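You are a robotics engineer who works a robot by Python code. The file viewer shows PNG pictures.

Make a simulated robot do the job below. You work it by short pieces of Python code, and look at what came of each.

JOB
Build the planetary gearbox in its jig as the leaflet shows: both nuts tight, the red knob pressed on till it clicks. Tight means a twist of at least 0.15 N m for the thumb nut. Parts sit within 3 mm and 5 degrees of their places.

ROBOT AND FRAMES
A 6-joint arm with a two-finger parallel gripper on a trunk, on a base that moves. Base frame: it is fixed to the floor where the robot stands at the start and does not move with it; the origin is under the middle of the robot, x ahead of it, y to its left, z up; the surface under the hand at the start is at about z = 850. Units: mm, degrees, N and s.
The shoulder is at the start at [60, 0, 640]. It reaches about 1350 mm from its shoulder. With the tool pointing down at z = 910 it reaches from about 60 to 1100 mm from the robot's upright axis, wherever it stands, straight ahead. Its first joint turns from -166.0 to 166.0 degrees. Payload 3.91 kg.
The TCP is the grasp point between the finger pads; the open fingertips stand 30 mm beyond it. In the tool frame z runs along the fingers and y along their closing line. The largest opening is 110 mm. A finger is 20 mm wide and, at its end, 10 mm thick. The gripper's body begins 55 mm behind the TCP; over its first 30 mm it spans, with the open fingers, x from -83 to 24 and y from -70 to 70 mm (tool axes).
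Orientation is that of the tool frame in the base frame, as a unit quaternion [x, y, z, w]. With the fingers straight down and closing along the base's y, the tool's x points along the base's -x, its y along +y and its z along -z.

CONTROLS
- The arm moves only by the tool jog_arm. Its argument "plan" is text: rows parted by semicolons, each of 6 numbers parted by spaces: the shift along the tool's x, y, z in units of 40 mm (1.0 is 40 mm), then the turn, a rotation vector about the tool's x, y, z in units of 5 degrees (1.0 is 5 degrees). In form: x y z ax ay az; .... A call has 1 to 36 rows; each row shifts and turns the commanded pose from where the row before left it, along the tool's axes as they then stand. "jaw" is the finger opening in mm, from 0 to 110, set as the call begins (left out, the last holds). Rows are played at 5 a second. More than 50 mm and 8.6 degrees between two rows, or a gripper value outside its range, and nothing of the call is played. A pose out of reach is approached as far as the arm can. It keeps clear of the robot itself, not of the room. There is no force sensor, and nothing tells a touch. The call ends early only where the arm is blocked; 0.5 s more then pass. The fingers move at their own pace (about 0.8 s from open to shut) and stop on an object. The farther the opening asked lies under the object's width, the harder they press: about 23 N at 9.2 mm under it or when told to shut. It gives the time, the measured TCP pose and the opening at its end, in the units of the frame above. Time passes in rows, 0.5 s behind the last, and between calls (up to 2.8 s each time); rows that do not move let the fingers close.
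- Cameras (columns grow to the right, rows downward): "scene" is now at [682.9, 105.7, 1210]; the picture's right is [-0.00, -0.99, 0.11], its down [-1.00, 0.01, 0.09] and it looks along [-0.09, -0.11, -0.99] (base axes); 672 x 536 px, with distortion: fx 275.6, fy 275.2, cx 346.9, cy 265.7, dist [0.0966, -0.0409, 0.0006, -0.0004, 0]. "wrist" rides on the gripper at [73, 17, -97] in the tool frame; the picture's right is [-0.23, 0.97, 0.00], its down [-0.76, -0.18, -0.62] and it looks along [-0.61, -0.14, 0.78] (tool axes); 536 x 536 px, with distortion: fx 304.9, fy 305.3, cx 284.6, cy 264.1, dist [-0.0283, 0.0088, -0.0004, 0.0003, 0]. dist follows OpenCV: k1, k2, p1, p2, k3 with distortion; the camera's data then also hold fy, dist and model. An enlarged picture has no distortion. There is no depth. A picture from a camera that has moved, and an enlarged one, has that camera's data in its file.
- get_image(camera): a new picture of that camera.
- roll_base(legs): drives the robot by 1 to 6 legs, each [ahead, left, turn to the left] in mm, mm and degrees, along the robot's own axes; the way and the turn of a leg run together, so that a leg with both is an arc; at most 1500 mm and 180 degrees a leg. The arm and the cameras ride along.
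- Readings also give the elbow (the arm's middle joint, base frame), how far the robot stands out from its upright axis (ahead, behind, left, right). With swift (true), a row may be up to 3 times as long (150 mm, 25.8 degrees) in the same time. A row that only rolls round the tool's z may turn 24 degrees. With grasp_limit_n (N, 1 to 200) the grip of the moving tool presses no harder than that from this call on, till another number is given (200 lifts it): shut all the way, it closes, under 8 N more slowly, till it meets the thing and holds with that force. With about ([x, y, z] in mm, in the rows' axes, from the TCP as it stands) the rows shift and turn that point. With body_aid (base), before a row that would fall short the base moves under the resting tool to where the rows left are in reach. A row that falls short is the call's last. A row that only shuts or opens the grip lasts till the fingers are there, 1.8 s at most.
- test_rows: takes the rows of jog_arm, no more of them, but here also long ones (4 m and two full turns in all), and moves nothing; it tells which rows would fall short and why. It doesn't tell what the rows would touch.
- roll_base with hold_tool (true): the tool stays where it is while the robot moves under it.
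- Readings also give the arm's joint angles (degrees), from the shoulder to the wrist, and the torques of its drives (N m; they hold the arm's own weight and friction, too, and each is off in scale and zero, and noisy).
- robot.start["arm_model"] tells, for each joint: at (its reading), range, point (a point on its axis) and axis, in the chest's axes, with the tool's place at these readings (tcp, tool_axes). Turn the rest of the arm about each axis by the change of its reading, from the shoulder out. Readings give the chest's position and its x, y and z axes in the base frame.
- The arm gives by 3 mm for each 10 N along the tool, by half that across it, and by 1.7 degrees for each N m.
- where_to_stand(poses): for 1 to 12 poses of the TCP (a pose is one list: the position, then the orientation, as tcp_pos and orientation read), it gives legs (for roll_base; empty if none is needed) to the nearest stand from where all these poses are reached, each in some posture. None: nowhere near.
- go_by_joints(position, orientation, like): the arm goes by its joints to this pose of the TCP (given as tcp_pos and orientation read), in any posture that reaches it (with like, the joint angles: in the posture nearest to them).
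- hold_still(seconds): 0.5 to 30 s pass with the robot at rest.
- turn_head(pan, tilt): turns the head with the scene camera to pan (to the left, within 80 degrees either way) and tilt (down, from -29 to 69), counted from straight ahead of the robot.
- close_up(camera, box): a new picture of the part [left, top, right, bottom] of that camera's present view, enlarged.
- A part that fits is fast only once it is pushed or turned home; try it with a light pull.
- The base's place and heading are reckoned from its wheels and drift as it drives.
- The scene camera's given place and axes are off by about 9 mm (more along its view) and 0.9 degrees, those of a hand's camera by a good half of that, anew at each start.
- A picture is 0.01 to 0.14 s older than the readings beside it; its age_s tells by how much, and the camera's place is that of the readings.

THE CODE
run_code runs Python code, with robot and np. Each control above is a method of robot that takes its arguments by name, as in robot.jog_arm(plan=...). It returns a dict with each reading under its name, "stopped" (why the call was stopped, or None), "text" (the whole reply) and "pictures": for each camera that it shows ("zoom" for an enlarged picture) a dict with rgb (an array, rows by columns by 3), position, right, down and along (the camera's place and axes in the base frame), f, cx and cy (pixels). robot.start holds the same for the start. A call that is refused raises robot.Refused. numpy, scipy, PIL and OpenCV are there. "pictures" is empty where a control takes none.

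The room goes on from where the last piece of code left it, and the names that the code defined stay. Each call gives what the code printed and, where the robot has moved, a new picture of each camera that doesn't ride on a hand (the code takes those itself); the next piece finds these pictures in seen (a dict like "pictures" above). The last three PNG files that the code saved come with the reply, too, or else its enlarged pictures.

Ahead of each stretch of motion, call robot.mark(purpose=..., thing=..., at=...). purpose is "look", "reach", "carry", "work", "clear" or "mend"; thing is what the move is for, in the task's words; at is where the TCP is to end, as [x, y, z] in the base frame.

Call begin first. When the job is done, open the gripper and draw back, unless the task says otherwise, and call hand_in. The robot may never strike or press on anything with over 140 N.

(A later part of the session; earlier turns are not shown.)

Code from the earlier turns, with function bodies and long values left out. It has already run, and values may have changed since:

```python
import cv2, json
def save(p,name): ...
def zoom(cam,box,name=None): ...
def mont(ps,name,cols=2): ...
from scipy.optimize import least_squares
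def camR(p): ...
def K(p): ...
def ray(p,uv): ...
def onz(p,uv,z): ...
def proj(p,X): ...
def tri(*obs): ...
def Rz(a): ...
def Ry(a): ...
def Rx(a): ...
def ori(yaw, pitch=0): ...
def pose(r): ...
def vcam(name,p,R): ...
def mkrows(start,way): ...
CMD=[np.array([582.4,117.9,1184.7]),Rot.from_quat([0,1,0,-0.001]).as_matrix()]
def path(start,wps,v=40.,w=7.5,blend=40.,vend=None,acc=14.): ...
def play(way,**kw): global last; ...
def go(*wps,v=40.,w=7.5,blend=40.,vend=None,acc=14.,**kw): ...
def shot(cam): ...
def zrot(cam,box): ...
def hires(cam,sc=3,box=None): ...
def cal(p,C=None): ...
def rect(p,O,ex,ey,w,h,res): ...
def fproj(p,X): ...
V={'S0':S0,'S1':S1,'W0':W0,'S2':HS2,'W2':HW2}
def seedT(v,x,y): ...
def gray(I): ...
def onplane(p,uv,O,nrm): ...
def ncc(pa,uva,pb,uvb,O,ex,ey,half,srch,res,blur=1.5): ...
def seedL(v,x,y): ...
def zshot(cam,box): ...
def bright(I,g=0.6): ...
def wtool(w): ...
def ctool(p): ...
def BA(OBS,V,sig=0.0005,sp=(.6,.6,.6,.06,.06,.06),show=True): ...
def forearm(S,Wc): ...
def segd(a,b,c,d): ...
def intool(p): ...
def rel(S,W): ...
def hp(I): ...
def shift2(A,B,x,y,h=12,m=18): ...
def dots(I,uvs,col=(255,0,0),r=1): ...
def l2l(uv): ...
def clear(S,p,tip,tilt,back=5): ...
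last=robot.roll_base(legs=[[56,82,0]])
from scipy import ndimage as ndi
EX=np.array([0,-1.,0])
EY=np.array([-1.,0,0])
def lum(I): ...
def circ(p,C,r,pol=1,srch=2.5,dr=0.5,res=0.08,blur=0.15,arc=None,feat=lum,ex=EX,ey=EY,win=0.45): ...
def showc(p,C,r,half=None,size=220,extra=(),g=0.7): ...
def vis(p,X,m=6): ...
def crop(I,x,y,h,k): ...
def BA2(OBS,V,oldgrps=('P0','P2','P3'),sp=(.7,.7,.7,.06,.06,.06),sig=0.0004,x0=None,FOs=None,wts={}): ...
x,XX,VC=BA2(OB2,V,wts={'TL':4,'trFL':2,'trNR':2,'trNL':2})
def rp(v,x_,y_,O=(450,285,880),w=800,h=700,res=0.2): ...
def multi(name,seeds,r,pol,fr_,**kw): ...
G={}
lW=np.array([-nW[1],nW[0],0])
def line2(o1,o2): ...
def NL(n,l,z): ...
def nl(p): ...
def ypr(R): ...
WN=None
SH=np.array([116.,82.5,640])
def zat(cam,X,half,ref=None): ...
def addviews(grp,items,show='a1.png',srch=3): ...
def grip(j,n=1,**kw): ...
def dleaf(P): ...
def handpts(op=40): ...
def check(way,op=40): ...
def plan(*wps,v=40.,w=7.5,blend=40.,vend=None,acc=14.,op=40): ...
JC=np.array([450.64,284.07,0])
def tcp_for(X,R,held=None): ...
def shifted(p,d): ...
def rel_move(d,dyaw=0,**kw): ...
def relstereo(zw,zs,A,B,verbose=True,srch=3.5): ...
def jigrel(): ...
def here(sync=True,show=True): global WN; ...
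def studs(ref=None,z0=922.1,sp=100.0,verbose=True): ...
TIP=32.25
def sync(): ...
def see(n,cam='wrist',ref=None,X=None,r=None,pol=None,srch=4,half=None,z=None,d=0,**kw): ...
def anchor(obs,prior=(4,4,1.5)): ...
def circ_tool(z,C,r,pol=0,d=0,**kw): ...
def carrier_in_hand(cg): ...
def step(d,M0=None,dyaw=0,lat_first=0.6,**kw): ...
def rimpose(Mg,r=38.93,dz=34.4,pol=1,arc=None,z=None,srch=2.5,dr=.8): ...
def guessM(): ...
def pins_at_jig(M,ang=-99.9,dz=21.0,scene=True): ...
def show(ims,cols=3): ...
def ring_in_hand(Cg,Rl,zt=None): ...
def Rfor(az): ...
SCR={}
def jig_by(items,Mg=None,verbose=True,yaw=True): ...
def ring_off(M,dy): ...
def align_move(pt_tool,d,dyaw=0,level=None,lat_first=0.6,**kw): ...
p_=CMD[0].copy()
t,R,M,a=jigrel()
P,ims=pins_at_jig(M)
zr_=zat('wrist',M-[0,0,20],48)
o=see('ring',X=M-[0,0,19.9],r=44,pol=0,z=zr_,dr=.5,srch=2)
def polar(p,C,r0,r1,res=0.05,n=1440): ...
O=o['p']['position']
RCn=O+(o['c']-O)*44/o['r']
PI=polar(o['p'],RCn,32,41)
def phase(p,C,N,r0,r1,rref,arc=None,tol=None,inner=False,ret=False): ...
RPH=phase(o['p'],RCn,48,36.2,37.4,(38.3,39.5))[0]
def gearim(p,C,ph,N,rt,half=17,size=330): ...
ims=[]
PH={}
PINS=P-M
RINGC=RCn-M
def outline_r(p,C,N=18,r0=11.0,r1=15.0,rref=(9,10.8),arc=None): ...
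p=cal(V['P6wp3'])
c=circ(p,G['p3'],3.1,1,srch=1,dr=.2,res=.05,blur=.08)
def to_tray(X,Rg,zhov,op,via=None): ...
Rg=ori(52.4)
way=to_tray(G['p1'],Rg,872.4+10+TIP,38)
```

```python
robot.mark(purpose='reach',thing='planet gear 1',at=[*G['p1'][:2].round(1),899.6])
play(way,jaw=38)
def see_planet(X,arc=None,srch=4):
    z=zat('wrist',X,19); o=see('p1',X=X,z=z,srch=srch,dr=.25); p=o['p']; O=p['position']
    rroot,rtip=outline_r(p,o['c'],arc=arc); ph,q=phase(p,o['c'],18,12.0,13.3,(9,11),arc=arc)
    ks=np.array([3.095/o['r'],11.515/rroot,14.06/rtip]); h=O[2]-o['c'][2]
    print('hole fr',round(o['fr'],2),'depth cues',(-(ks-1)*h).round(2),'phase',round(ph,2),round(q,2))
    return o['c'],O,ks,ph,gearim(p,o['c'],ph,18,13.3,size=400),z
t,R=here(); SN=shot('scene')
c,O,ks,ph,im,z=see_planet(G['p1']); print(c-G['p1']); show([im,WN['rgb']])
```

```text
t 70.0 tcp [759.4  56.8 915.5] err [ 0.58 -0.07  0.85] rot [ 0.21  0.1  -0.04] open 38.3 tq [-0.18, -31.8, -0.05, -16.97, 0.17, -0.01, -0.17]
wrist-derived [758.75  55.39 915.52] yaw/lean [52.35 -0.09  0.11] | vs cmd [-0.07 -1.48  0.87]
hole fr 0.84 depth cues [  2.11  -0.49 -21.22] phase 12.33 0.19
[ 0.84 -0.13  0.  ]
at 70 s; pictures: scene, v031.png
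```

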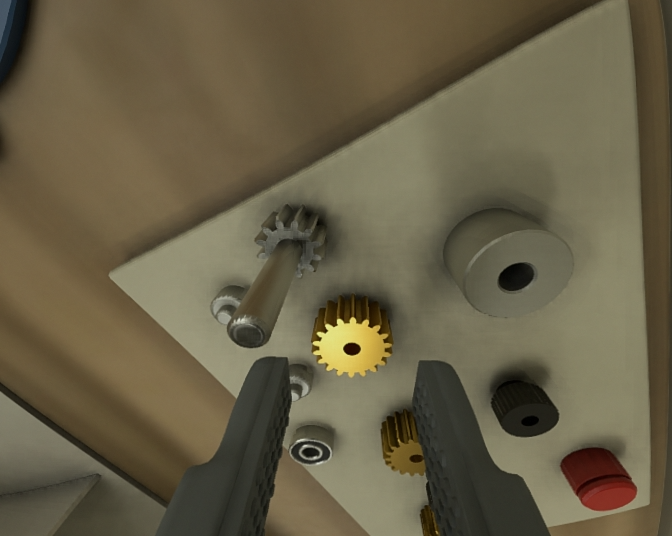

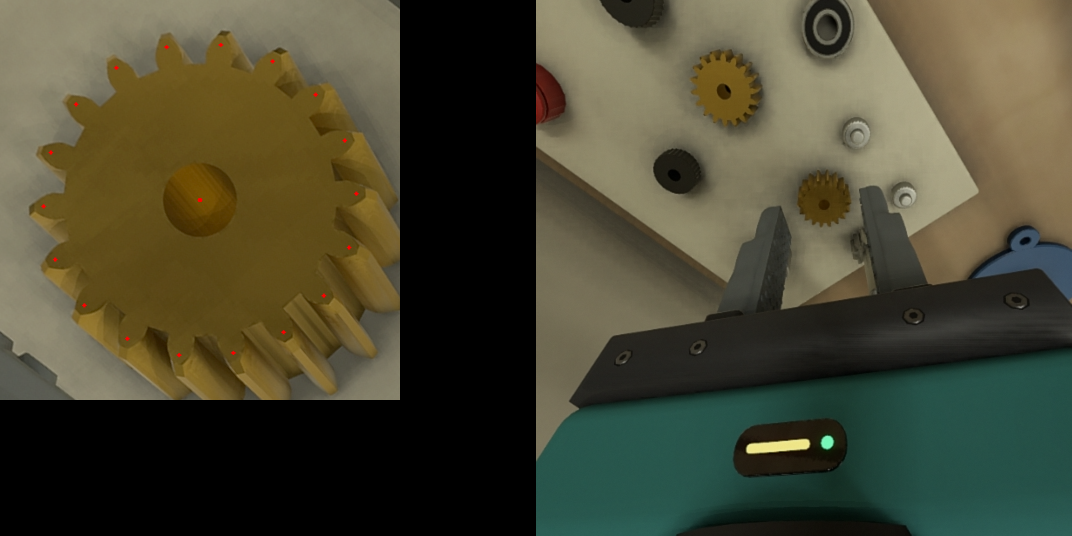

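```python
def descend_to(X,Rg,zt,d,lat=0.55):
    """X, zt in the world; d: anchor shift (world = wrist frame + d)"""
    tgt=np.r_[X[:2],zt]-d; p_=CMD[0].copy()
    return go((np.r_[tgt[:2],p_[2]+(tgt[2]-p_[2])*lat],Rg),(tgt,Rg),v=10,vend=4,acc=7,blend=3)
ob=[see(n) for n in ('p1','p2','n1','b1')]; d=anchor(ob); print('true',t+d)
descend_to(G['p1'],Rg,872.4-5.2+TIP,d)
grip(0)
t,R=here(); SN=shot('scene')
ob=[see(n) for n in ('p2','n1','b1')]; d=anchor(ob); print('true',t+d)
def gear_in_hand(zt,xg=0,N=18):
    t,R=wtool(WN); X=t+R@[xg,0,zt]; z=zat('wrist',X,19); o=see('p1',X=X,z=z,srch=3,dr=.2); yw=ypr(R)[0]
    ph,q=phase(o['p'],o['c'],18,12.0,13.3,(9,11),arc=[(yw-55,yw+55),(yw+125,yw+235)])
    H=R.T@(o['c']-t); rel=(ph-yw+10)%20-10; print('in hand',H,'r',round(o['r'],3),'fr',round(o['fr'],2),'phase-yaw',round(rel,2),round(q,2))
    return H,rel,gearim(o['p'],o['c'],ph,18,13.3,size=400)
HELD,REL,im=gear_in_hand((t+d)[2]-872.4); show([im,zat('scene',t+R@HELD,22,SN)])
```

```text
anchor [-0.85  0.15 -0.02] res [-0.02 -0.03 -0.02  0.05  0.05  0.   -0.01 -0.02] [('p1', np.float64(3.13), 0.83), ('p2', np.float64(3.13), 0.98), ('n1', np.float64(3.28), 1.0), ('b1', np.float64(9.25), 0.89)]
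true [757.89  55.54 915.5 ]
t 71.1 tcp [760.1  56.8 901.4] err [0.43 0.07 1.93] rot [ 0.21  0.1  -0.04] open 38.3 tq [-0.23, -33.04, 0.55, -17.38, 0.14, -0.04, -0.14]
t 71.7 tcp [760.3  56.6 899.4] err [ 0.63 -0.13 -0.07] rot [-0.16 -0.2  -0.04] open 28.3 tq [-0.35, -30.94, 0.3, -17.13, 0.09, -0.18, -0.05]
wrist-derived [758.42  55.62 899.97] yaw/lean [52.37  0.19 -0.18] | vs cmd [-1.26 -1.11  0.51]
anchor [ 1.18  1.11 -0.78] res [-0.03  0.05  0.02 -0.03  0.   -0.02] [('p2', np.float64(3.15), 1.0), ('n1', np.float64(3.29), 1.0), ('b1', np.float64(9.3), 0.71)]
true [759.6   56.73 899.2 ]
in hand [ 0.1  -0.14 26.8 ] r 3.133 fr 0.87 phase-yaw 0.1 0.21
at 72 s; pictures: scene, v032.png
```

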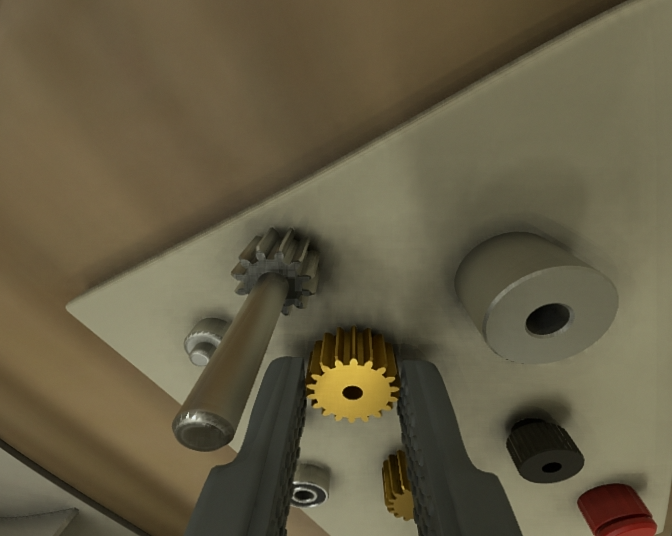

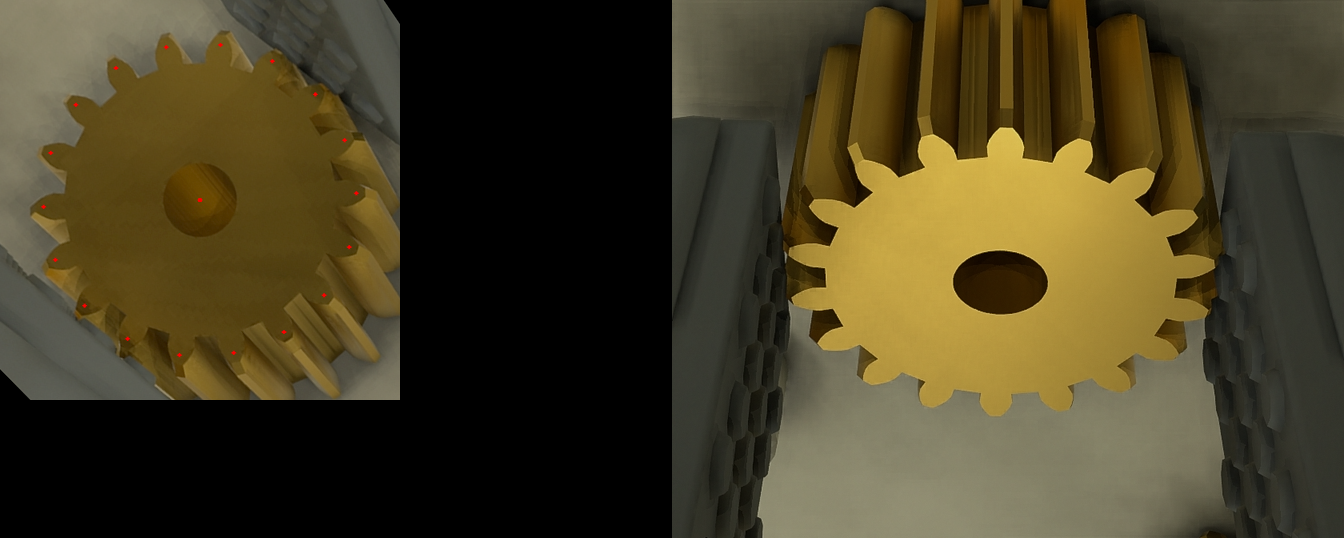

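```python
def want_phase(pin,ringc,rph):
    phi=np.degrees(np.arctan2(*(pin-ringc)[1::-1])); dl=(rph-phi+3.75)%7.5-3.75; return (phi+dl*48/18+10)%20,phi
def to_jig(X,Rp,op,zlift=985,first=30):
    """X: TCP hover point"""
    n_,l_,_=nl(CMD[0])
    wps=[(np.r_[CMD[0][:2],zlift],CMD[1]),(NL(min(n_,715),max(l_+40,310),zlift+8),CMD[1]),(NL(570,400,zlift+12),Rp),(np.r_[X[:2],zlift+5],Rp),(X,Rp)]
    return plan(*wps,blend=[50,70,60,first],vend=7,acc=11,op=op)
JM=JC+[0,0,922.1]
wp,phi=want_phase(PINS[0],RINGC,RPH); yw=40+wp-REL; print(wp,phi,yw)
Rp=ori(yw)
hov=tcp_for(JM+np.r_[PINS[0][:2],-19.45+5+14.4],Rp)
way=to_jig(hov,Rp,29)
robot.mark(purpose='carry',thing='planet gear 1',at=(hov-[0,0,13]).round(1).tolist())
play(way); t,R=here(); SN=shot('scene')
H2,REL2,im=gear_in_hand(HELD[2]); show([im,WN['rgb']])
```

```text
9.978242928227587 -99.8810114480683 49.8798127355803
19 rows {'leaf': (51.0, (8, 'wcam')), 'wall': (58.3, (0, 'head')), 'forearm': (16.4, 0), 'upperarm': (48.2, 0)}
t 76.1 tcp [449.2 264.2 949.1] err [2.93 2.19 0.25] rot [ 0.4  -0.32  0.33] open 28.3 tq [-0.32, -4.0, 0.09, -17.37, 0.11, -0.14, -0.09]
wrist-derived [446.07 265.28 949.  ] yaw/lean [50.16  0.17  0.26] | vs cmd [-0.2   3.28  0.16]
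in hand [ 0.05 -0.13 26.8 ] r 3.124 fr 1.0 phase-yaw 0.07 0.24
at 76 s; pictures: scene, v033.png
```

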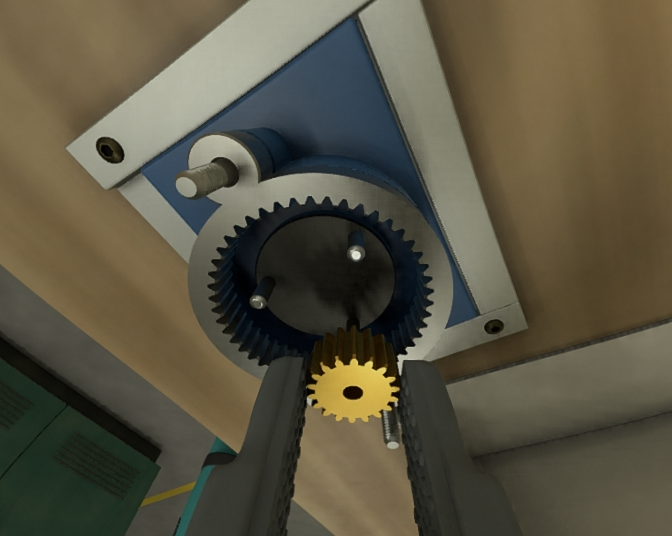

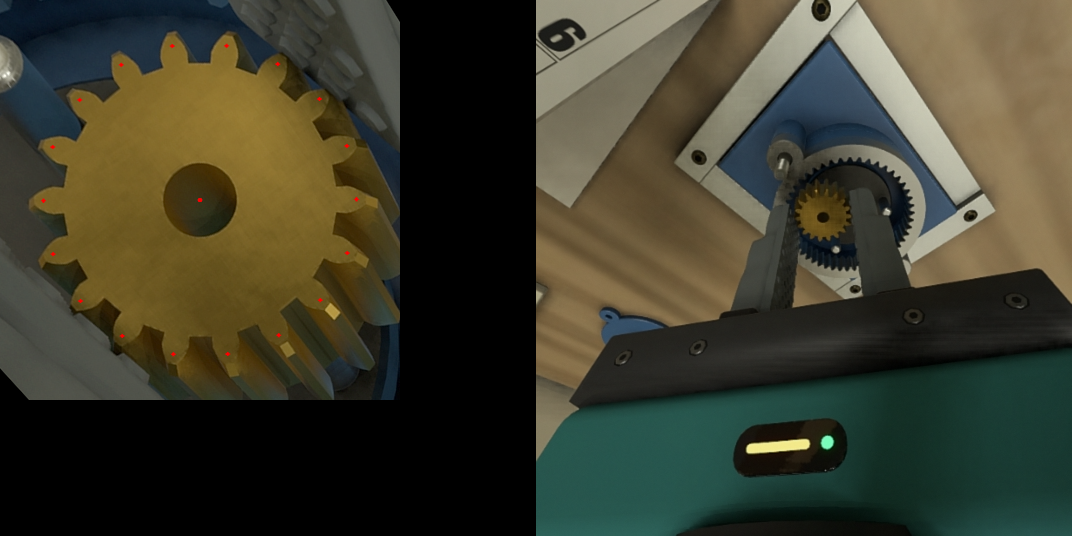

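```python
FEAT={'stR':(-50*lW,2.0,0,.05),'stL':(50*lW,2.0,0,.05),'ring':(RINGC,44.0,0,.08)}
for i in range(3): FEAT['pin'+'ABC'[i]]=(PINS[i],2.88,0,.1)
for n in SCR: FEAT[n]=(SCR[n],5.05,1,.3)
def solve_jig(wf,sf,held,Mg=None,showit=True,zs=0.4):
    """wf,sf: jig features seen by wrist / scene. held=(tool point,r,pol[,kw]). returns M, yaw, held point in the tool frame"""
    t,R=wtool(WN); Mg=guessM() if Mg is None else Mg; SN=shot('scene'); ob=[]
    def fit(cam,X,r,pol,d=0,srch=3.5,**kw):
        kw.setdefault('dr',0.15 if r<4 else .4)
        return see('f',cam,WN if cam=='wrist' else SN,X=X,r=r,pol=pol,srch=srch,d=d,**kw)
    for n in wf: ob.append(('w',n,fit('wrist',Mg+FEAT[n][0],*FEAT[n][1:3])))
    good=[o['c']-o['X'] for _,_,o in ob if o['fr']>0.6]; Mg2=Mg+(np.median(good,0) if good else 0); d0=np.zeros(3)
    if held:
        Hh=held[0]; kw=held[3] if len(held)>3 else {}
        ob.append(('w','H',fit('wrist',t+R@Hh,*held[1:3],srch=2,**kw)))
        o=fit('scene',t+R@Hh,*held[1:3],srch=6,**kw); ob.append(('s','H',o)); 
        if o['fr']>0.5: d0=o['c']-o['X']
    for n in sf: ob.append(('s',n,fit('scene',Mg2+FEAT[n][0]+d0*0.8,*FEAT[n][1:3],srch=2.5 if held else 5)))
    def res(x):
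        out=[]
        for cam,n,o in ob:
            if o['fr']<0.55: continue
            X,s=(t+R@(Hh+x[7:10]),.05) if n=='H' else (x[:3]+Rz(x[3])@FEAT[n][0],FEAT[n][3])
            O=o['p']['position']; d=x[4:7] if cam=='s' else np.zeros(3); k=(X[2]-O[2]-d[2])/(o['c'][2]-O[2]); out+=list((O+d+(o['c']-O)*k-X)[:2]/s)
            if n=='ring': out.append((o['r']*k-44.0)/0.06)
        return np.r_[out,(x[2]-Mg[2])/1.5,x[3]/0.15,x[4:7]/[3,3,1.5],x[7:10]/[1,1,zs]]
    s=least_squares(res,np.r_[Mg2,np.zeros(7)],loss='soft_l1',f_scale=1.5); x=s.x
    print('jig',x[:3]-Mg,'yaw',x[3].round(2),'scene',x[4:7],'dH',x[7:10],'maxres',np.abs(s.fun).max().round(1),[c+n+':%.2f'%o['fr'] for c,n,o in ob if o['fr']<0.8])
    if showit: show([o['im'] for _,_,o in ob],7)
    return x[:3],x[3],(Hh+x[7:10] if held else None)
def planet_off(k,wf,sf,showit=False):
    global t,R,M
    t,R=here(show=False); M,dy,H=solve_jig(wf,sf,(HELD,3.12,1),showit=showit)
    pin=M+Rz(dy)@PINS[k]; bot=t+R@(H+[0,0,14.4]); wp,phi=want_phase(Rz(dy)@PINS[k],Rz(dy)@RINGC,RPH+dy); dyaw=(wp-REL-ypr(R)[0]+10)%20-10
    off=np.r_[(pin-bot)[:2],M[2]-19.45-bot[2]]; print('pin - bore (z: ring top - planet bottom)',off,'dyaw',round(dyaw,2),'lean',ypr(R)[1:]); return off,dyaw
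off,dyaw=planet_off(0,['stR','pinB','pinC','ring','scrFR'],['stL','stR','pinB','pinC'],True)
```

```text
jig [0.24 0.08 0.33] yaw -0.01 scene [-0.21  1.34  0.05] dH [ 0.06  0.03 -0.15] maxres 0.9 ['wstR:0.54', 'wpinC:0.77', 'wring:0.54']
pin - bore (z: ring top - planet bottom) [-1.26 -1.97 -5.47] dyaw -0.29 lean [0.17 0.26]
at 76 s; pictures: v034.png
```

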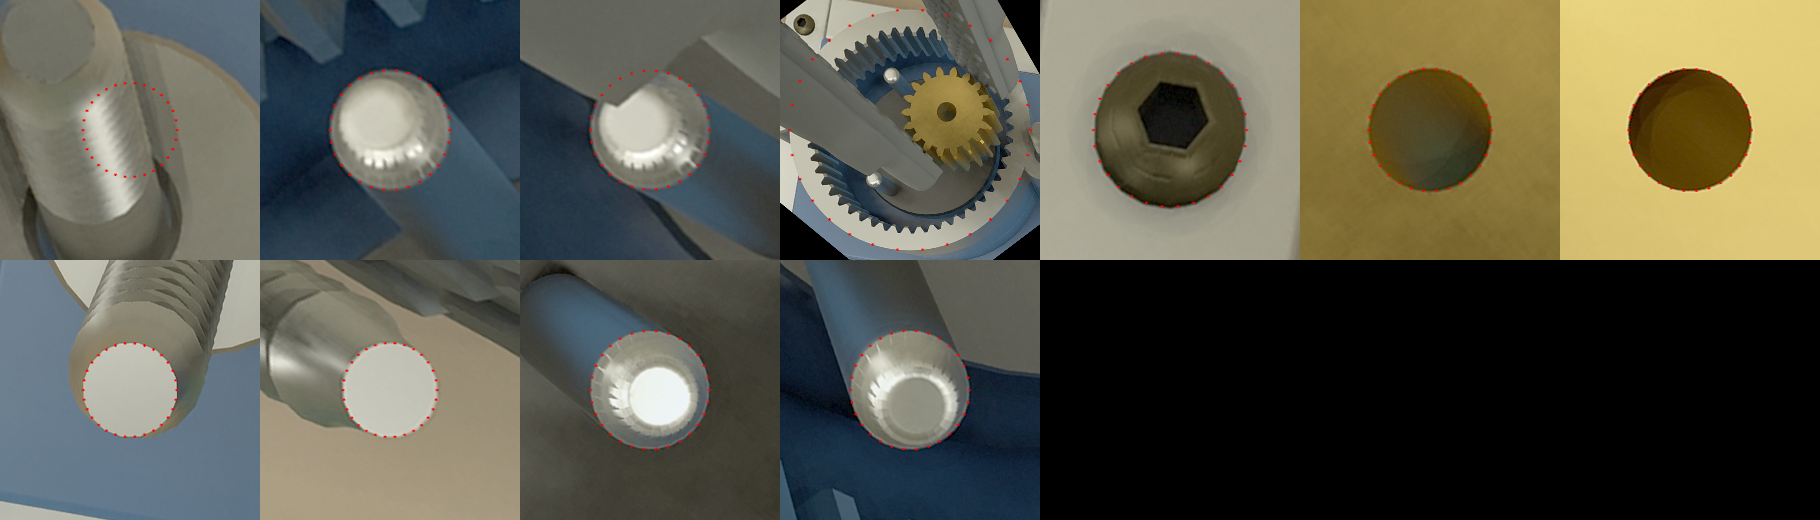

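```python
PB=HELD+[0,0,14.4]
align_move(PB,[off[0]*.9,off[1]*.9,off[2]+1.3],dyaw,-R[:,2],v=4)
off,dyaw=planet_off(0,['stR','pinB','pinC','scrFR'],['stL','stR','pinB','pinC'])
```

```text
t 76.8 tcp [446.9 262.1 947. ] err [ 1.84 -1.6   2.17] rot [-0.1   0.21 -0.22] open 28.3 tq [-0.56, -4.73, 1.03, -17.12, -0.01, -0.06, -0.09]
jig [-1.67  0.61  1.17] yaw -0.02 scene [1.44 0.7  0.32] dH [-0.13 -0.01  0.19] maxres 1.6 ['wstR:0.77', 'wpinC:0.57']
pin - bore (z: ring top - planet bottom) [-0.74  0.78 -2.19] dyaw 0.14 lean [-0.21 -0.08]
at 77 s; pictures: scene, 432_zoom.png, 433_zoom.png, 434_zoom.png
```

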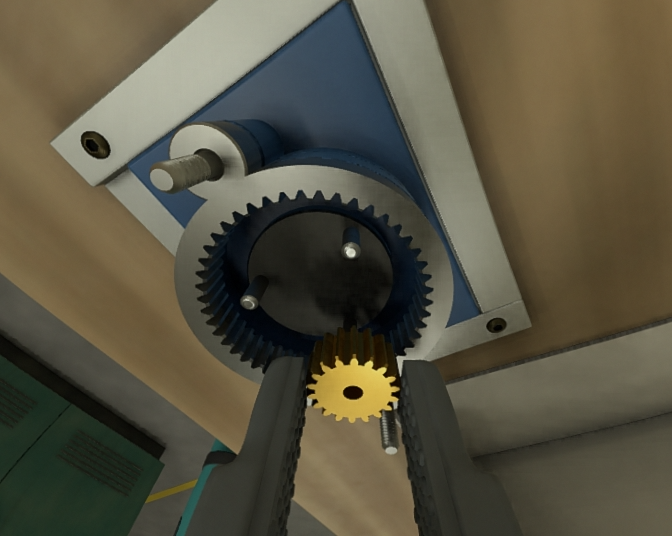

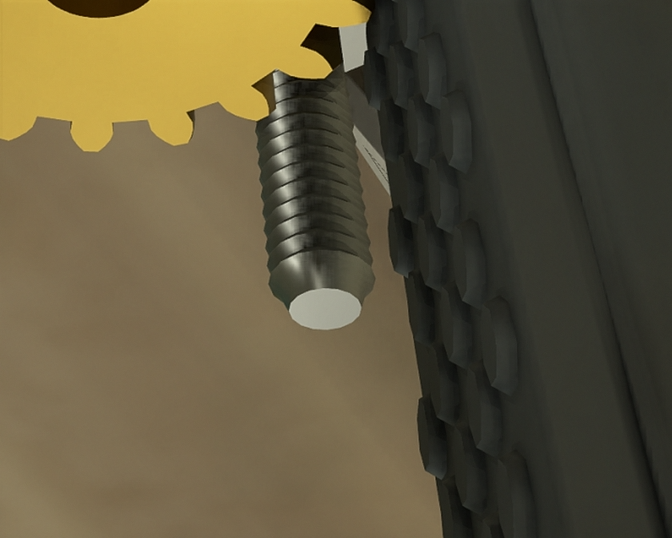

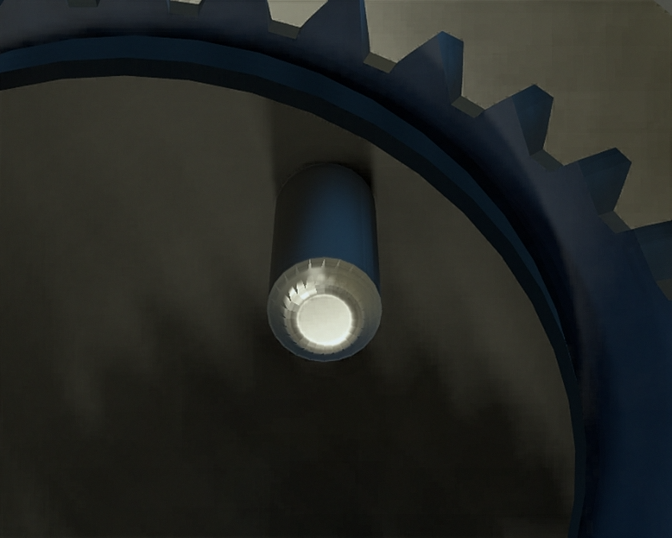

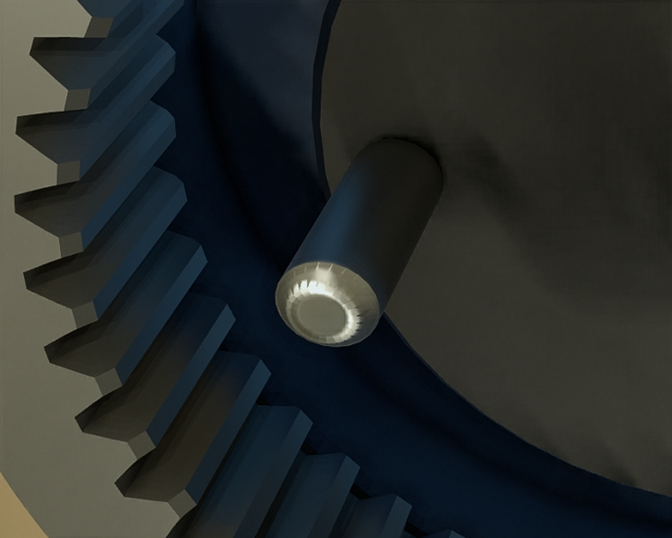

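```python
def force(base):
    """rough outside force (radial, tangential, up) from the torque changes"""
    q=np.array(last['joint torques'])-np.array(base); p=np.array(last['tcp_pos']); E=np.array(last['elbow']); e=p-SH; e[2]=0; rho=np.linalg.norm(e); e/=rho; zc=p[2]-35
    re=(E-SH)@e
    A=np.array([[0,rho,0],[-(zc-640),0,rho],[E[2]-zc,0,rho-re],[0,-240*.95,0],[240,0,0]])/1000.
    w=1/np.array([.4,.7,.45,.15,.2]); F=np.linalg.lstsq(A*w[:,None],q[[0,1,3,4,5]]*w,rcond=None)[0]
    print('force rad/tan/up',F.round(1)); return F,e
base=[-0.3,-4.5,0,-17.3,0.05,-0.05,-0.1]
z0=last['tcp_pos'][2]
align_move(PB,[off[0]*.75,off[1]*.75,off[2]-4],dyaw*.5,None,lat_first=0.15,v=2.5)
F,e=force(base)
off,dyaw=planet_off(0,['stR','pinB','pinC','scrFR'],['stL','stR','pinB','pinC']); show([zat('wrist',t+R@PB,24),zat('scene',t+R@PB,30)])
```

```text
t 77.8 tcp [447.6 262.5 939.6] err [ 1.1  -0.03 -0.44] rot [-0.02 -0.01 -0.15] open 28.3 tq [-0.28, -4.34, 0.07, -16.76, 0.21, 0.2, -0.09]
force rad/tan/up [ 0.9 -0.5  0.6]
jig [-0.52  0.2   1.02] yaw -0.04 scene [ 0.84 -0.27  0.65] dH [ 0.09  0.04 -0.22] maxres 2.7 ['wstR:0.35', 'wpinC:0.44', 'spinB:0.68']
pin - bore (z: ring top - planet bottom) [-0.16  0.2   4.65] dyaw 0.26 lean [-0.15 -0.2 ]
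at 78 s; pictures: scene, v035.png
```

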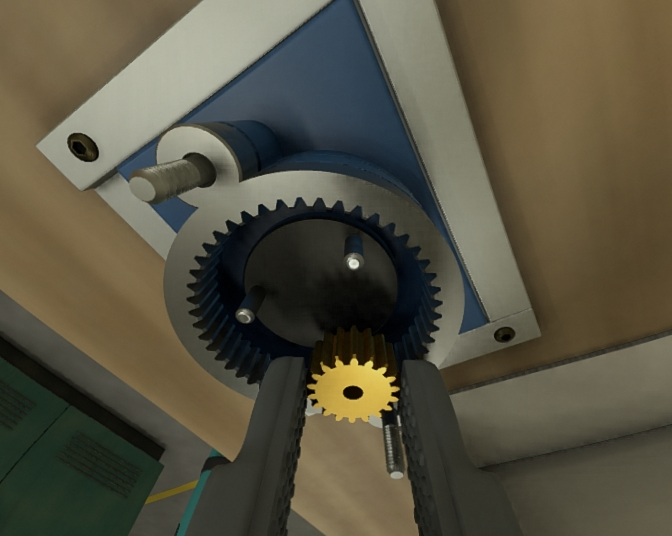

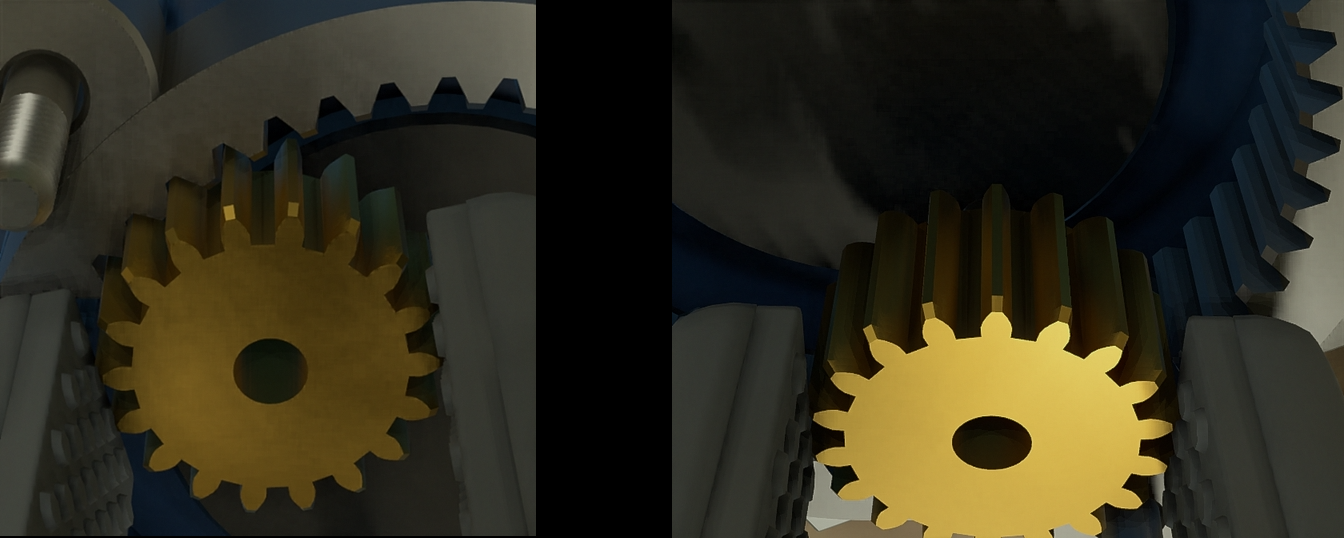

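```python
def release(op,up=36,wait=2,Rn=None):
    p_=CMD[0].copy(); Rn=CMD[1] if Rn is None else Rn
    return play([(p_,CMD[1])]*wait+path(tuple(CMD),[(p_+[0,0,up],Rn)],v=25,acc=10,vend=10),jaw=op)
rel_move([-0.1,0.1,-3.4],v=4)
robot.mark(purpose='clear',thing='planet gear 1',at=(CMD[0]+[0,0,36]).round(1).tolist())
release(38)
t,R=here(show=False); M,dy,_=solve_jig(['pinB','pinC','ring','scrFR'],['stL','stR','pinB','pinC'],None,showit=False)
def seated(k,zrel=-21.3):
    SN=shot('scene'); X=M+np.r_[PINS[k][:2],zrel]; a=see('p1',X=X,srch=3,dr=.2); b=see('p1','scene',SN,X=X,srch=4,dr=.2)
    print('wrist',a['c']-X,round(a['r'],2),round(a['fr'],2),'scene',b['c']-X,round(b['r'],2),round(b['fr'],2)); return [zat('wrist',M-[0,0,20],46),zat('scene',M-[0,0,20],46,SN)]
show(seated(0))
```

```text
t 78.6 tcp [447.3 262.8 935.8] err [1.24 0.69 0.29] rot [-0.01 -0.25  0.21] open 28.3 tq [-1.01, -4.48, 0.59, -16.15, 0.92, 0.94, 0.0]
t 80.5 tcp [446.7 262.7 969.5] err [ 0.64  0.59 -2.01] rot [0.31 0.15 0.21] open 37.5 tq [-0.36, -4.17, 0.05, -17.68, 0.1, 0.04, -0.13]
jig [-0.81  1.26  0.48] yaw -0.02 scene [ 0.97  0.4  -0.34] dH [0. 0. 0.] maxres 2.2 ['wpinC:0.31', 'wring:0.61', 'spinB:0.62']
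wrist [-0.04  0.16  0.  ] 3.11 0.99 scene [-1.05 -0.23  0.  ] 3.12 1.0
at 81 s; pictures: scene, v036.png
```

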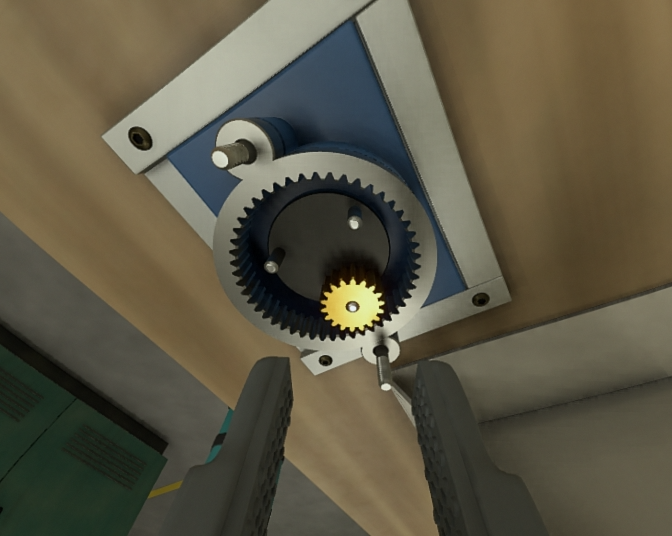

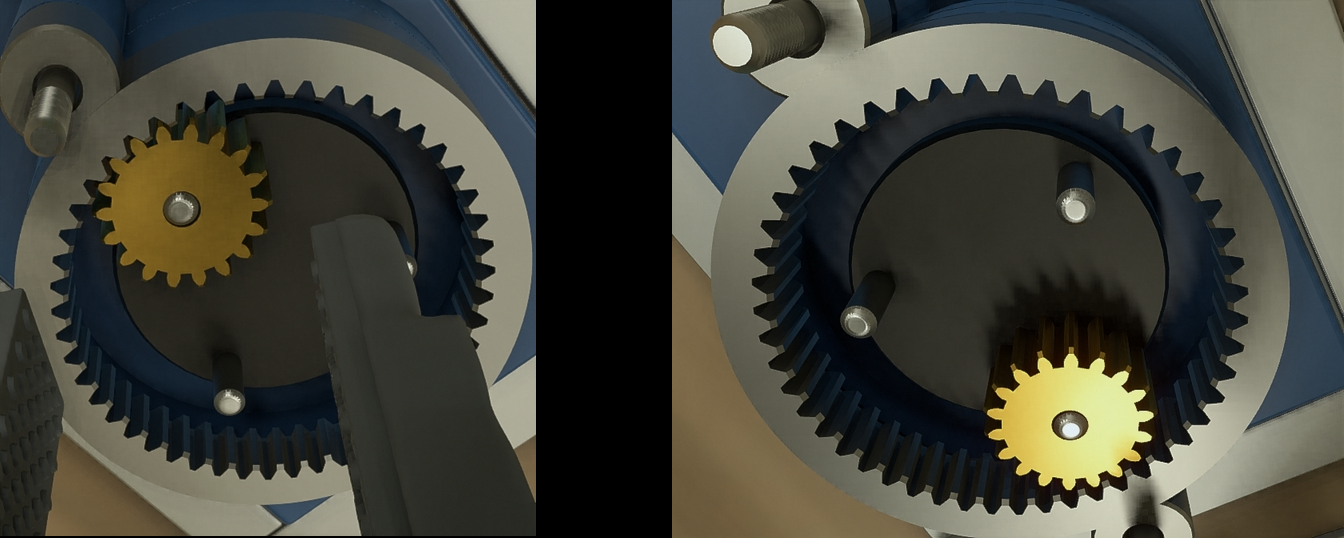

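```python
FEAT['plA']=(np.r_[PINS[0][:2]+[-.04,.16],-21.3],3.12,1,.08)
Rg=ori(49.9)
robot.mark(purpose='reach',thing='planet gear 2',at=[*G['p2'][:2].round(1),899.6])
way=to_tray(G['p2'],Rg,872.4+10+TIP,38); play(way,jaw=38)
t,R=here(); ob=[see(n) for n in ('p2','p3','n2')]; d=anchor(ob); print('true',t+d); show([WN['rgb']])
```

```text
19 rows {'leaf': (45.1, (6, 'wcam')), 'wall': (57.7, (18, 'head')), 'forearm': (20.8, 18), 'upperarm': (51.2, 18)}
t 85.3 tcp [744.5 -10.8 917.6] err [0.39 1.38 2.95] rot [-0.1  -0.05  0.  ] open 37.5 tq [-0.1, -30.45, 0.61, -16.7, 0.21, -0.12, -0.12]
wrist-derived [742.31 -11.54 917.17] yaw/lean [49.76  0.07 -0.16] | vs cmd [-1.8   0.64  2.52]
anchor [1.12 0.14 0.39] res [ 0.01  0.   -0.01 -0.  ] [('p2', np.float64(3.14), 0.49), ('p3', np.float64(3.11), 0.94), ('n2', np.float64(3.26), 0.97)]
true [743.43 -11.4  917.57]
at 85 s; pictures: scene, v037.png
```

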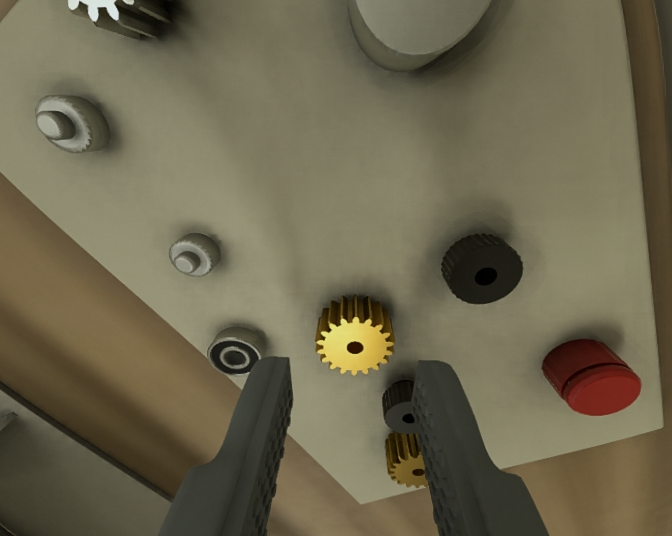

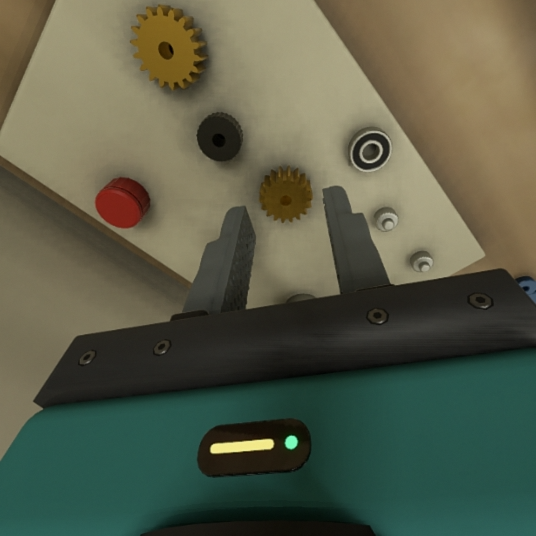

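```python
descend_to(G['p2'],Rg,872.4-5.2+TIP,d)
grip(0)
t,R=here(); ob=[see(n) for n in ('p3','n2','b1')]; d=anchor(ob); print('true',t+d)
HELD,REL,im=gear_in_hand((t+d)[2]-872.4)
assert 27<last['opening']<30 and abs(HELD[0])<3
wp,phi=want_phase(PINS[1],RINGC,RPH); yw=40+wp-REL; print(wp,phi,yw); Rp=ori(yw)
hov=tcp_for(JM+np.r_[PINS[1][:2],-19.45+5+14.4],Rp)
robot.mark(purpose='carry',thing='planet gear 2',at=(hov-[0,0,13]).round(1).tolist())
play(to_jig(hov,Rp,29)); t,R=here()
H2,REL,im=gear_in_hand(HELD[2]); HELD=H2
off,dyaw=planet_off(1,['stR','plA','pinC','ring','scrFR'],['stL','stR','pinC'],True); show([WN['rgb']])
```

```text
t 86.6 tcp [744.1 -12.2 900.5] err [1.11 0.12 1.44] rot [-0.1  -0.05  0.  ] open 37.5 tq [-0.88, -31.26, 0.27, -17.27, 0.17, -0.01, -0.11]
t 87.2 tcp [744.2 -11.7 900.7] err [1.21 0.62 1.64] rot [-0.1  -0.05  0.  ] open 28.5 tq [-0.69, -30.38, 0.65, -16.63, 0.21, -0.1, -0.05]
wrist-derived [744.93 -13.57 901.03] yaw/lean [49.74 -0.11 -0.1 ] | vs cmd [ 1.94 -1.24  1.98]
anchor [-0.46  0.13 -0.83] res [-0.02 -0.01 -0.03 -0.02  0.06  0.03] [('p3', np.float64(3.14), 0.93), ('n2', np.float64(3.29), 1.0), ('b1', np.float64(9.7), 0.99)]
true [744.47 -13.43 900.2 ]
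in hand [-0.75  0.02 27.8 ] r 3.143 fr 0.42 phase-yaw 0.29 0.27
10.122300139567912 20.032554225127498 49.8362807350602
20 rows {'leaf': (50.7, (10, 'wcam')), 'wall': (56.3, (1, 'head')), 'forearm': (17.4, 0), 'upperarm': (50.2, 0)}
t 91.6 tcp [471.1 291.4 949.4] err [ 0.37  0.2  -0.45] rot [ 0.26 -0.01  0.47] open 28.5 tq [-0.11, -7.43, 0.29, -17.15, 0.11, -0.07, -0.1]
wrist-derived [468.12 292.01 949.36] yaw/lean [50.18  0.03  0.27] | vs cmd [-2.62  0.81 -0.48]
in hand [-0.75  0.03 27.8 ] r 3.118 fr 1.0 phase-yaw 0.03 0.26
jig [-0.27  0.23 -0.06] yaw -0.05 scene [-0.61  0.77  0.29] dH [-0.16 -0.05  0.32] maxres 1.6 ['wpinC:0.70', 'wring:0.71', 'spinC:0.28']
pin - bore (z: ring top - planet bottom) [ 0.72  0.02 -4.69] dyaw -0.13 lean [0.03 0.27]
at 92 s; pictures: scene, v038.png, v039.png
```

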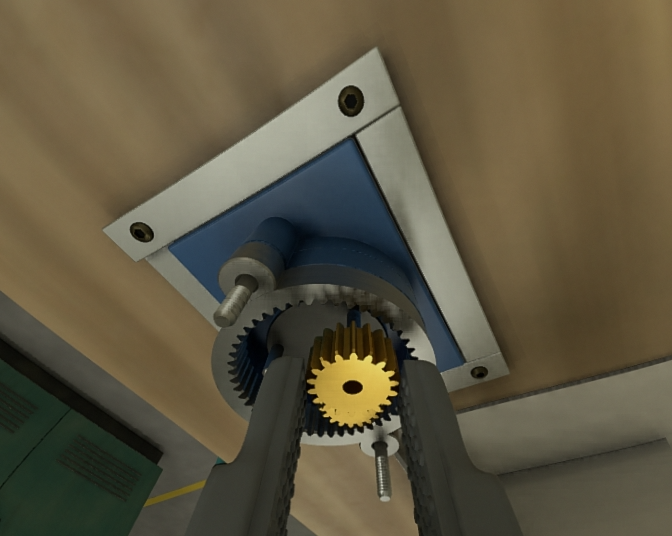

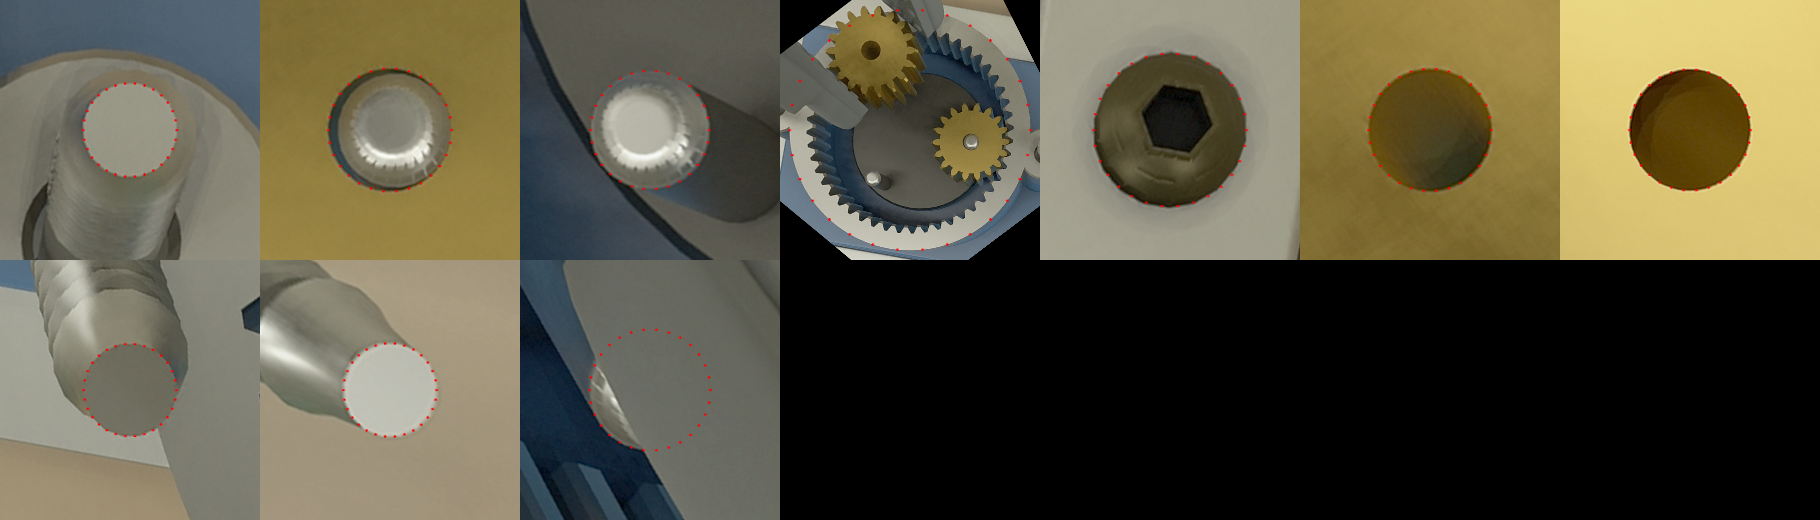

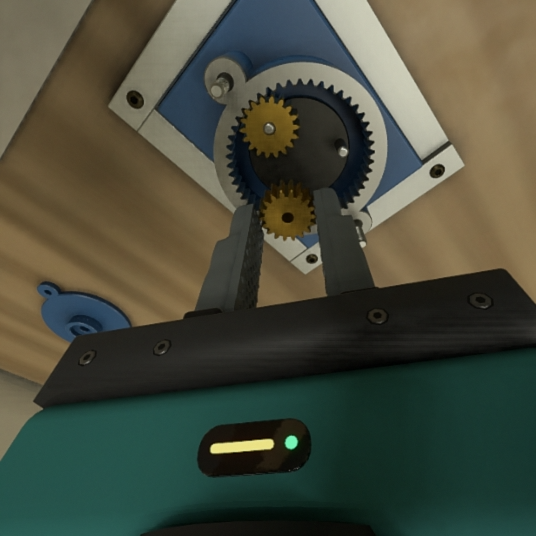

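```python
PB=HELD+[0,0,14.4]
align_move(PB,[off[0]*.7,off[1]*.7+0.2,off[2]+1.0],0,None,v=4)
off,dyaw=planet_off(1,['stR','plA','pinC','ring'],['stL','stR']); show([zat('scene',t+R@PB,26)])
```

```text
t 92.3 tcp [471.3 292.4 944.9] err [ 2.68  0.18 -0.77] rot [-0.01  0.02  0.13] open 28.5 tq [0.16, -7.91, 0.26, -17.43, 0.18, -0.11, -0.2]
jig [ 0.19  0.57 -1.02] yaw -0.04 scene [0.1  0.98 0.48] dH [-0.19 -0.06  0.38] maxres 0.9 ['wpinC:0.70', 'wring:0.74']
pin - bore (z: ring top - planet bottom) [ 0.96 -0.6  -1.09] dyaw -0.12 lean [0.02 0.2 ]
at 92 s; pictures: scene, v040.png
```

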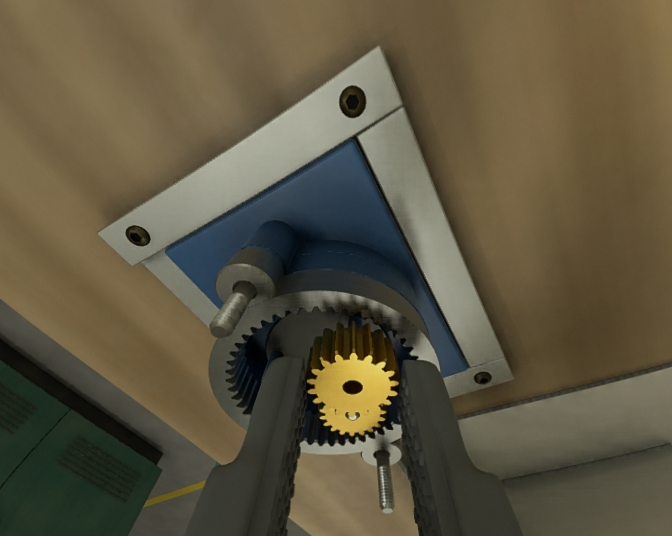

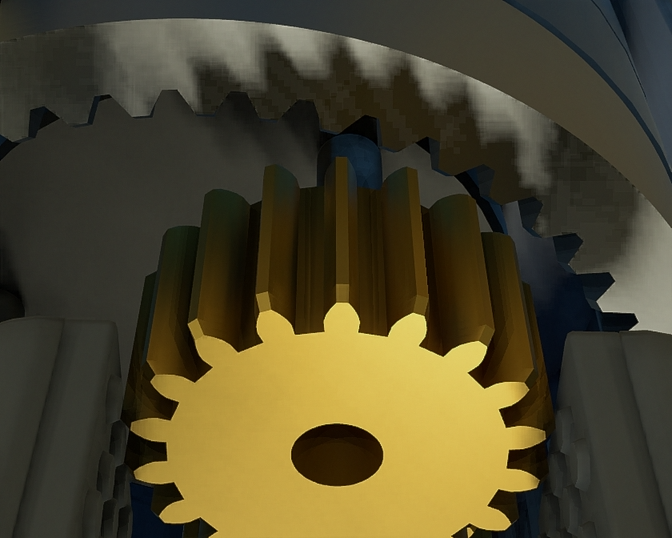

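```python
base=[-0.1,-7.6,0,-17.3,0.12,-0.08,-0.1]
align_move(PB,[.58,-.29,off[2]-4],0,None,lat_first=0.12,v=2.5)
F,e=force(base)
off,dyaw=planet_off(1,['stR','plA','pinC','ring'],['stL','stR']); show([zat('scene',t+R@PB,26)])
```

```text
t 93.1 tcp [472.2 291.5 942.5] err [ 3.32 -0.72  1.49] rot [ 0.25 -0.14  0.13] open 28.5 tq [0.24, -6.2, -0.14, -15.5, -0.43, 0.15, -0.01]
force rad/tan/up [0.7 1.9 3.1]
jig [0.45 1.21 0.38] yaw -0.07 scene [0.62 0.92 0.52] dH [-0.18 -0.08  0.39] maxres 1.6 ['wpinC:0.74', 'wring:0.77']
pin - bore (z: ring top - planet bottom) [0.31 0.83 2.72] dyaw -0.25 lean [0.04 0.36]
at 93 s; pictures: scene, v041.png
```

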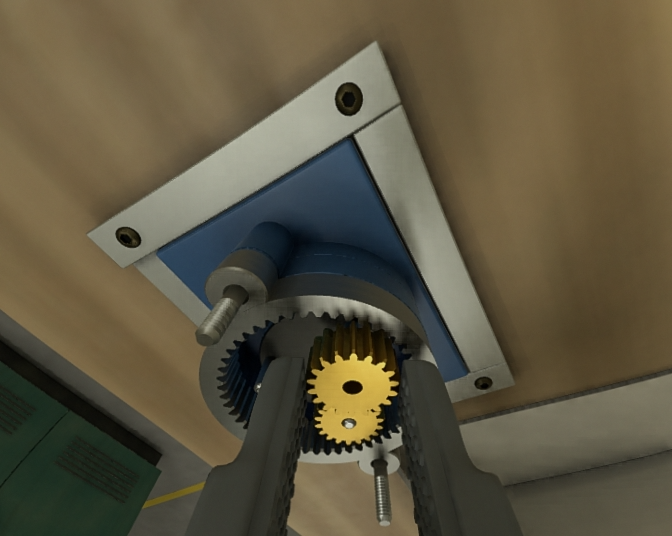

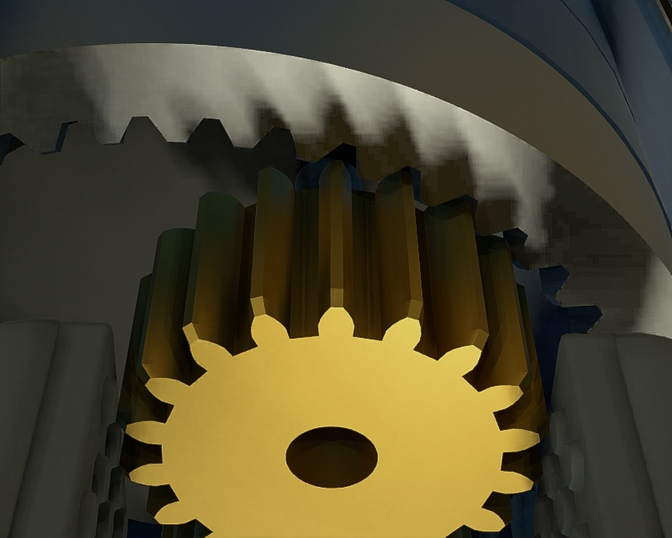

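```python
align_move(PB,[.25,.6,-3.0],-0.1,None,lat_first=0.1,v=2)
F,e=force(base)
off,dyaw=planet_off(1,['stR','plA','pinC','ring'],['stL','stR']); show([zat('scene',t+R@PB,26)])
```

```text
t 94.1 tcp [471.1 291.  937.2] err [ 0.9  -0.87 -2.34] rot [-0.05 -0.07  0.14] open 28.5 tq [-0.21, -8.12, 0.48, -16.61, 0.16, 0.23, -0.15]
force rad/tan/up [ 1.5 -0.2  0.3]
jig [-0.46  0.37  0.09] yaw 0.05 scene [0.39 1.36 0.6 ] dH [-0.15 -0.06  0.38] maxres 3.2 ['wpinC:0.71', 'wring:0.76', 'sstR:0.00']
pin - bore (z: ring top - planet bottom) [0.51 0.57 7.72] dyaw -0.15 lean [0.04 0.31]
at 94 s; pictures: scene, v042.png
```

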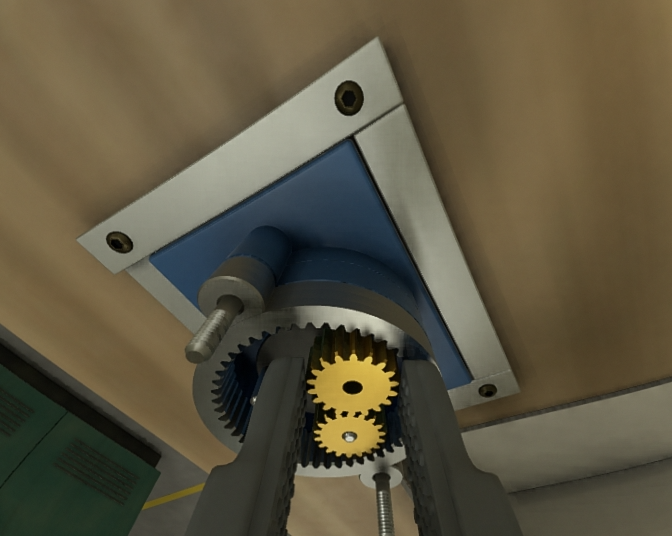

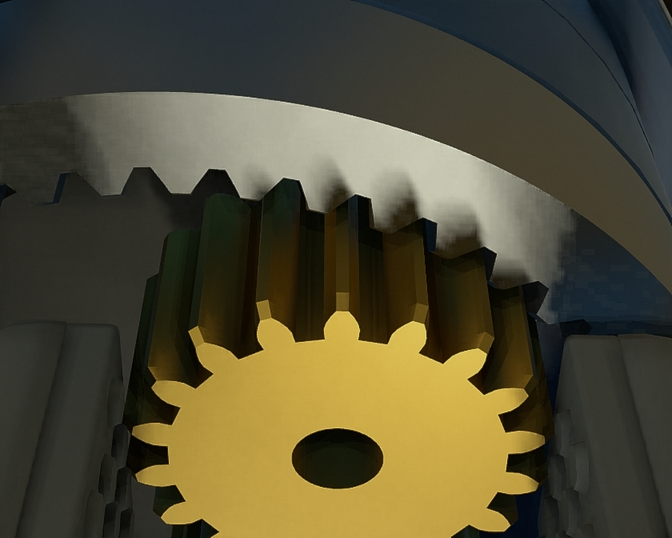

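```python
robot.mark(purpose='clear',thing='planet gear 2',at=(CMD[0]+[0,0,36]).round(1).tolist())
release(38)
t,R=here(show=False); M,dy,_=solve_jig(['stR','ring','scrFR'],['stL','stR'],None,showit=False)
ims=seated(1); seated(0)
o=see('pin1',X=M+PINS[2],srch=2,dr=.1); print('pinC',o['c']-o['X'],o['fr'])
show(ims)
```

```text
t 96.0 tcp [470.3 292.6 973.6] err [ 0.96  0.6  -0.31] rot [-0.   -0.07 -0.59] open 37.5 tq [0.14, -7.74, 0.5, -17.43, 0.08, 0.11, -0.15]
jig [-1.32  0.56  0.61] yaw -0.07 scene [ 1.07 -0.35 -0.11] dH [0. 0. 0.] maxres 1.7 ['sstL:0.49']
wrist [-0.03 -0.11  0.  ] 3.12 1.0 scene [-1.06 -0.04  0.  ] 3.1 1.0
wrist [-0.23  0.2   0.  ] 3.13 1.0 scene [-1.18  0.39  0.  ] 3.11 1.0
pinC [0.01 0.19 0.  ] 0.8611111111111112
at 96 s; pictures: scene, v043.png
```

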